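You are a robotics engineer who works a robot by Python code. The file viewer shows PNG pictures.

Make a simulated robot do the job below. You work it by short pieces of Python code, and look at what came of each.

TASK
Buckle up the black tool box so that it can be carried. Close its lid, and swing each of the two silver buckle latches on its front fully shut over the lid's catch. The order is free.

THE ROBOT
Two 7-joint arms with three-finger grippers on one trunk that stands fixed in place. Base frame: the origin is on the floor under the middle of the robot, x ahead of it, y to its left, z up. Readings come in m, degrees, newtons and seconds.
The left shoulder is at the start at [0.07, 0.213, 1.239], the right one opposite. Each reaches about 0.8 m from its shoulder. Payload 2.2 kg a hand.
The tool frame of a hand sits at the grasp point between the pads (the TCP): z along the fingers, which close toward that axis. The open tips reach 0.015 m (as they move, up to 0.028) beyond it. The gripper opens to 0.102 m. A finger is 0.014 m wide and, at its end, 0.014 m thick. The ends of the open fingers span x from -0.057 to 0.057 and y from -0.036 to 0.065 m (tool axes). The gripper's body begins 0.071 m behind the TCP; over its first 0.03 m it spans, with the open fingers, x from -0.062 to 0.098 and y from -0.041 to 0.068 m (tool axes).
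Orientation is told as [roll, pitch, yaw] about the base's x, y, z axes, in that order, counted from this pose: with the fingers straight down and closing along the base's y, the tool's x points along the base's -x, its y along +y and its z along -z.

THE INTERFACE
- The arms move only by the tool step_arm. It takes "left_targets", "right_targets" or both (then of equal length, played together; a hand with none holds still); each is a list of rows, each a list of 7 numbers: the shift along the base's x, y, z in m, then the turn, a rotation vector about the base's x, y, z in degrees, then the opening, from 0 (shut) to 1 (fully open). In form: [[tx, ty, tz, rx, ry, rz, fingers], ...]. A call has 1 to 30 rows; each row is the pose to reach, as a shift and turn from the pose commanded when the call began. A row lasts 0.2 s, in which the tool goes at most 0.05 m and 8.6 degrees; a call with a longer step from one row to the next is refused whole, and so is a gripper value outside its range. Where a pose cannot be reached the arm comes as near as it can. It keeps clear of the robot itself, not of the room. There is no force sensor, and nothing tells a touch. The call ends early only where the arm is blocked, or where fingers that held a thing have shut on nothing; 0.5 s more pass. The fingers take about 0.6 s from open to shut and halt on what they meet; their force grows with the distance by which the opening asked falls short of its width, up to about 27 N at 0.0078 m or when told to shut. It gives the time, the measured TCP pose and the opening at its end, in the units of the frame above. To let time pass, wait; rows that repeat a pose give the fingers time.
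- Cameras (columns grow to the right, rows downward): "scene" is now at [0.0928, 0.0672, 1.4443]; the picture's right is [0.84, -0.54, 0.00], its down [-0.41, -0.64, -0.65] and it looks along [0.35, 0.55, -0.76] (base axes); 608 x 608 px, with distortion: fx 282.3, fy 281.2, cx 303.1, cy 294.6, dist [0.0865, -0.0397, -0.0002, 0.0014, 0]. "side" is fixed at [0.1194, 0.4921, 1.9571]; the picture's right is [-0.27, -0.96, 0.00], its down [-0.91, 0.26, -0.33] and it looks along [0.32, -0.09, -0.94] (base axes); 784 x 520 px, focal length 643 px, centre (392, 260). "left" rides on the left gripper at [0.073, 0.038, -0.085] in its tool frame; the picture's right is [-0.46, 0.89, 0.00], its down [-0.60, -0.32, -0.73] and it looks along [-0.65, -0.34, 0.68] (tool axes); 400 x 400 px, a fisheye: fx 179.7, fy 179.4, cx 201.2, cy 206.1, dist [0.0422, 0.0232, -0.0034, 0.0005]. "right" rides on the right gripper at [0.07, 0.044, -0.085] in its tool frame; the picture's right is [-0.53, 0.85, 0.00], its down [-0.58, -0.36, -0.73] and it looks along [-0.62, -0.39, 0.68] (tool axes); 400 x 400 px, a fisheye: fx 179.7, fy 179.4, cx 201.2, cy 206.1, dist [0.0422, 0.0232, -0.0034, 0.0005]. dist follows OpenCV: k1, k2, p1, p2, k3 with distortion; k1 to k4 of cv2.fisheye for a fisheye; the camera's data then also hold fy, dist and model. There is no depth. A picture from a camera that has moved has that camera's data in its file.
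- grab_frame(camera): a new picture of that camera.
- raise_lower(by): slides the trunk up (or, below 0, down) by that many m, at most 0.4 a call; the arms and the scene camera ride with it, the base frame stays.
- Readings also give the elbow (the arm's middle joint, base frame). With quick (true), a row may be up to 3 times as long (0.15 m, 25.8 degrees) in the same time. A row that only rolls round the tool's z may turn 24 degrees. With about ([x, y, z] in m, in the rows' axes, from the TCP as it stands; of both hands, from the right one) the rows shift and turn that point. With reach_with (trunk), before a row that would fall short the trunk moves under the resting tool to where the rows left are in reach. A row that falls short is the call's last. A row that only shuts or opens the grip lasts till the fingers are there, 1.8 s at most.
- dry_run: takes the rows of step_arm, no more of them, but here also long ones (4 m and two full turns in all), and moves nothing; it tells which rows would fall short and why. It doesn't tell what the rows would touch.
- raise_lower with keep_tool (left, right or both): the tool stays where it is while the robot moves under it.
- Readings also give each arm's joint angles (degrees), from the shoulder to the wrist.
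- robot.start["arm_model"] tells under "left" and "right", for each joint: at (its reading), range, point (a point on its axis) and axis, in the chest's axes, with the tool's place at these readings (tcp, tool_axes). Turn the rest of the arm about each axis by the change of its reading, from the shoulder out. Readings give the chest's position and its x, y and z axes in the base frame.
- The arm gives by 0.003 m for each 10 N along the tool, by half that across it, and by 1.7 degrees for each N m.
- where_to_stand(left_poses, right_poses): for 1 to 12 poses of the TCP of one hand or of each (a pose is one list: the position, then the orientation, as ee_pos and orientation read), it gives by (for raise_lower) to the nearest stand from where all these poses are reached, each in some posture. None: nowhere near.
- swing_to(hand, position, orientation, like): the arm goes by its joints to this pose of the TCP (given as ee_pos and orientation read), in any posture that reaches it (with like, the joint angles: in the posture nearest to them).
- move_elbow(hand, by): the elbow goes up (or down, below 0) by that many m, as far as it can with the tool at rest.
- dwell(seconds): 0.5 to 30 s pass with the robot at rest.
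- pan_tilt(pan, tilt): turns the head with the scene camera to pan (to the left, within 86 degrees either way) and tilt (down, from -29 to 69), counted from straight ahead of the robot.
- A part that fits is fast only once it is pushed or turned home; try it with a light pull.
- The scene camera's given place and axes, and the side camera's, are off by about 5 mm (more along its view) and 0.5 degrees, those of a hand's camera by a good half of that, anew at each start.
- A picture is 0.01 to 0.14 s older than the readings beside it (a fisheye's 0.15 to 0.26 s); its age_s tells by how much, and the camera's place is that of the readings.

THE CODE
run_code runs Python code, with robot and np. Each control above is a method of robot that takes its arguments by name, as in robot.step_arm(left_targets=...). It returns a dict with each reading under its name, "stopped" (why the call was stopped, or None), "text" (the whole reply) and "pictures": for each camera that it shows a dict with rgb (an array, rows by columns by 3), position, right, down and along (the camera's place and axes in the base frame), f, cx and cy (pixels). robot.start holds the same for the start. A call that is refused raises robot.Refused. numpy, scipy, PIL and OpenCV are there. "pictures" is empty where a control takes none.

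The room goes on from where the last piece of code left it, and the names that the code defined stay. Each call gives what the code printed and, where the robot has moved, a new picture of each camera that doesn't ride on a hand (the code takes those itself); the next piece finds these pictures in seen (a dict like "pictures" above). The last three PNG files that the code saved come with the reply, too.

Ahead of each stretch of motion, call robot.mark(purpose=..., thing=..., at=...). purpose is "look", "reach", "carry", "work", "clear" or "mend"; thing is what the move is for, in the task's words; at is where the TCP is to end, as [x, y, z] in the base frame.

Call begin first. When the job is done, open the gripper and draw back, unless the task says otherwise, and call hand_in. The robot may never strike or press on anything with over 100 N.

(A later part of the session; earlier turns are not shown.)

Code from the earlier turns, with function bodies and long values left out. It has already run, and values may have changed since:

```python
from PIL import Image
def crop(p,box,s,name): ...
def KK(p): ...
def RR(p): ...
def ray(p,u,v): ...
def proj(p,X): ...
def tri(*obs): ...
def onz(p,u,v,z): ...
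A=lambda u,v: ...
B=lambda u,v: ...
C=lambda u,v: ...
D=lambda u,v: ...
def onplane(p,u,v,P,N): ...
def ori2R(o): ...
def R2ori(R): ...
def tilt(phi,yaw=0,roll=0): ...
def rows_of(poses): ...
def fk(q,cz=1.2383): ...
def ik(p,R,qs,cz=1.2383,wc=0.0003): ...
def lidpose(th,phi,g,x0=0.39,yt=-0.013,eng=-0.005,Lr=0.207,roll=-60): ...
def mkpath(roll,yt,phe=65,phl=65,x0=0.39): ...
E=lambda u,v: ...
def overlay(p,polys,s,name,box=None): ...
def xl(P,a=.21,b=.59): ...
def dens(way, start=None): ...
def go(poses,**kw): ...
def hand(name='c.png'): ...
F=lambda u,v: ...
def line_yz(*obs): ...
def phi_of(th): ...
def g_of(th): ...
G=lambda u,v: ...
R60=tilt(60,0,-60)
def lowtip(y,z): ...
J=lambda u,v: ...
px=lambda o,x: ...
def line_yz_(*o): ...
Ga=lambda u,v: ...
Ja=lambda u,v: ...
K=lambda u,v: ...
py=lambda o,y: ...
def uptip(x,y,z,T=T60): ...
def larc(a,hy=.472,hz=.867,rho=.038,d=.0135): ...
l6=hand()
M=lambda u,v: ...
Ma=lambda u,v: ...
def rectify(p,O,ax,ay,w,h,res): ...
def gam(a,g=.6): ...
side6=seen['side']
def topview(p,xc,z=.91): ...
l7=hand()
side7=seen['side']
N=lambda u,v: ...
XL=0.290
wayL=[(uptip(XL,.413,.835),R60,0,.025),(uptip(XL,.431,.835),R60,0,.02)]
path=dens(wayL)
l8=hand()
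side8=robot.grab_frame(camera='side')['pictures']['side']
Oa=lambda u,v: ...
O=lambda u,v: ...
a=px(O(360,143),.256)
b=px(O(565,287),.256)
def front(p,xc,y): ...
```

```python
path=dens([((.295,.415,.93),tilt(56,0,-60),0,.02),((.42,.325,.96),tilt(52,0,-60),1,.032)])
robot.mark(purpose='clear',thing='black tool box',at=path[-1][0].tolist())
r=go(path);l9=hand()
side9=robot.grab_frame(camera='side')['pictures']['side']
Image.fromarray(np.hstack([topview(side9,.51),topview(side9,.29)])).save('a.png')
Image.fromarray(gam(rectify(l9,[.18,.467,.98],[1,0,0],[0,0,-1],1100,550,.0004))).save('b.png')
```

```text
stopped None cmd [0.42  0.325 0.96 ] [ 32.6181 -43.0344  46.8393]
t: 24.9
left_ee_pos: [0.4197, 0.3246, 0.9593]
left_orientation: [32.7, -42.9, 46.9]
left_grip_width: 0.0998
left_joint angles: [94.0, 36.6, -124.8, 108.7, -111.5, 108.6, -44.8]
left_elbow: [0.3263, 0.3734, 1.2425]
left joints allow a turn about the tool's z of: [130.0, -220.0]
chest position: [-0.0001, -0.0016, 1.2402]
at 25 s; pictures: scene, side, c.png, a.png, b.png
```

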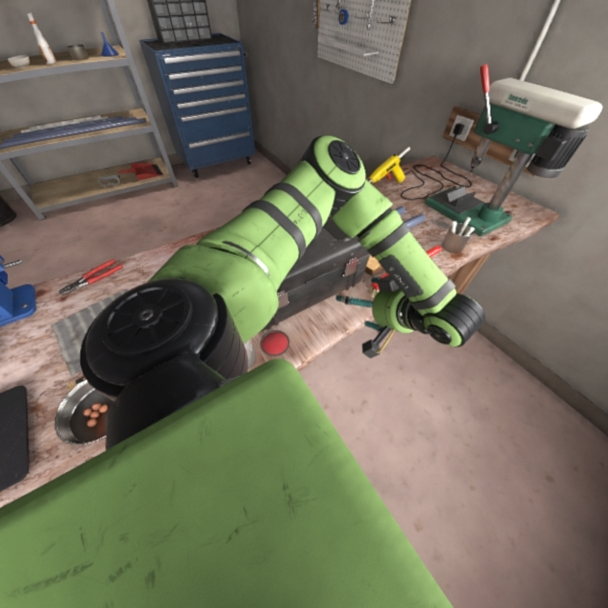

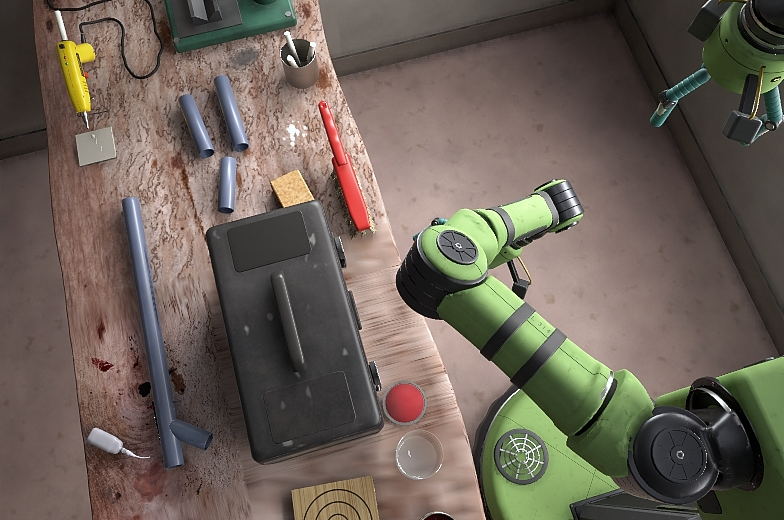

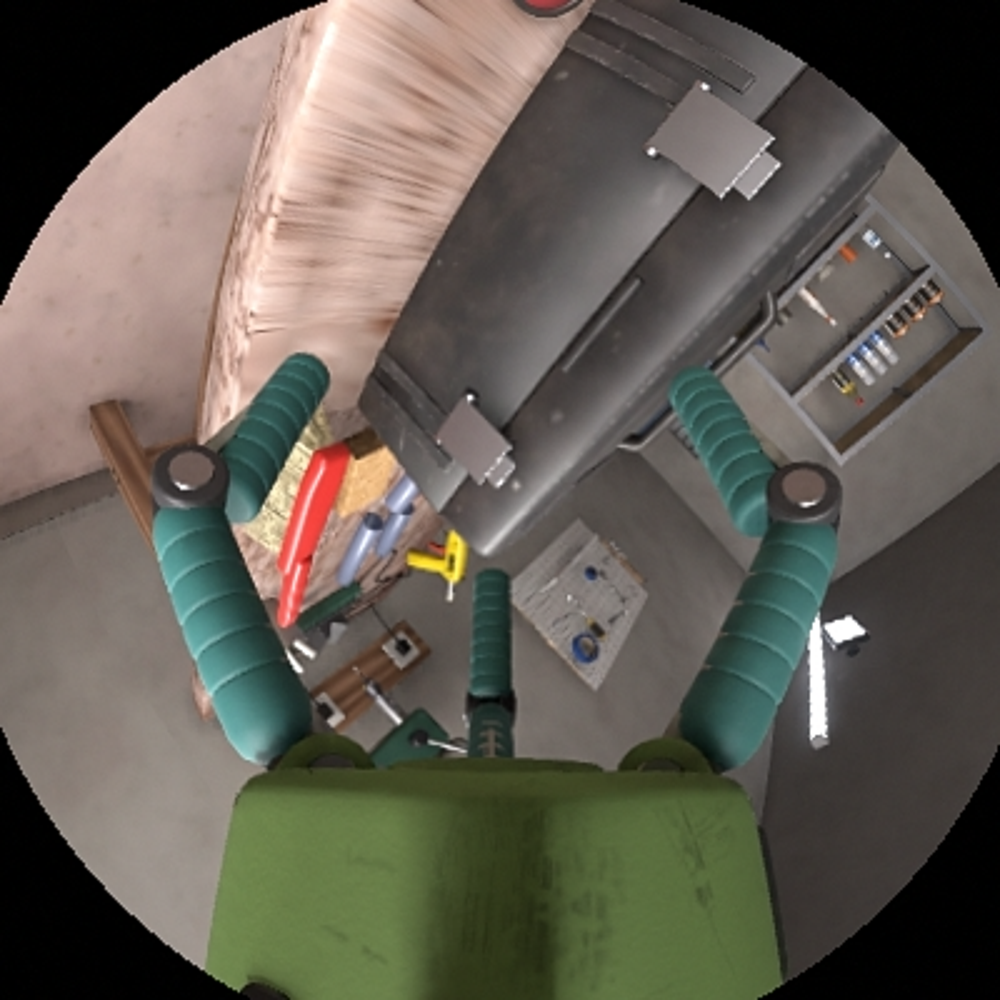

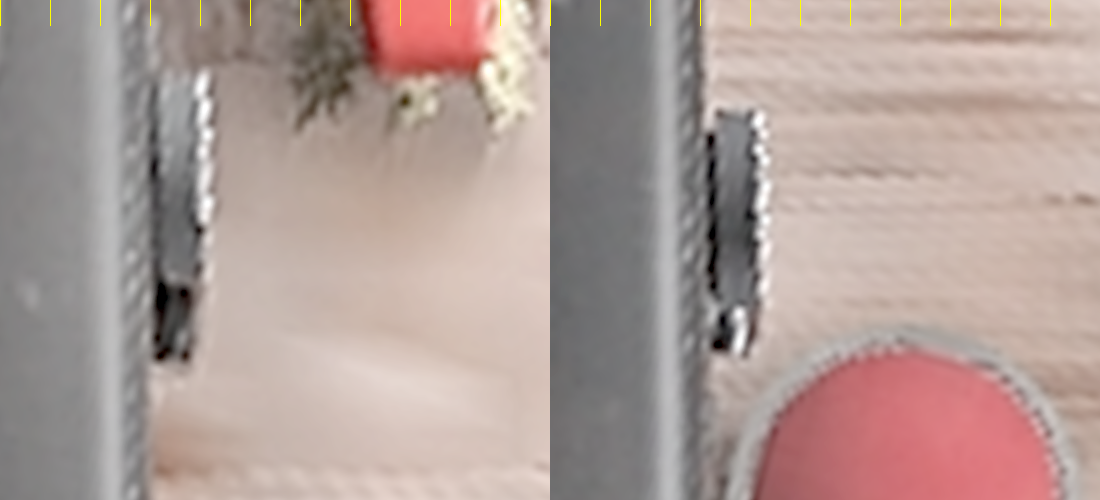

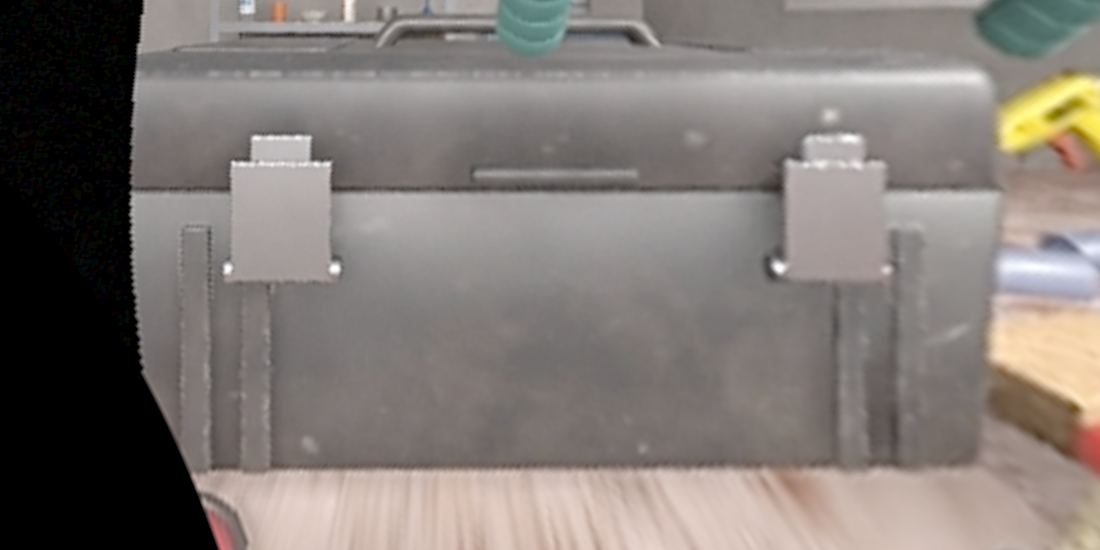

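Request:
hand_in()

```text
Handed in.
```

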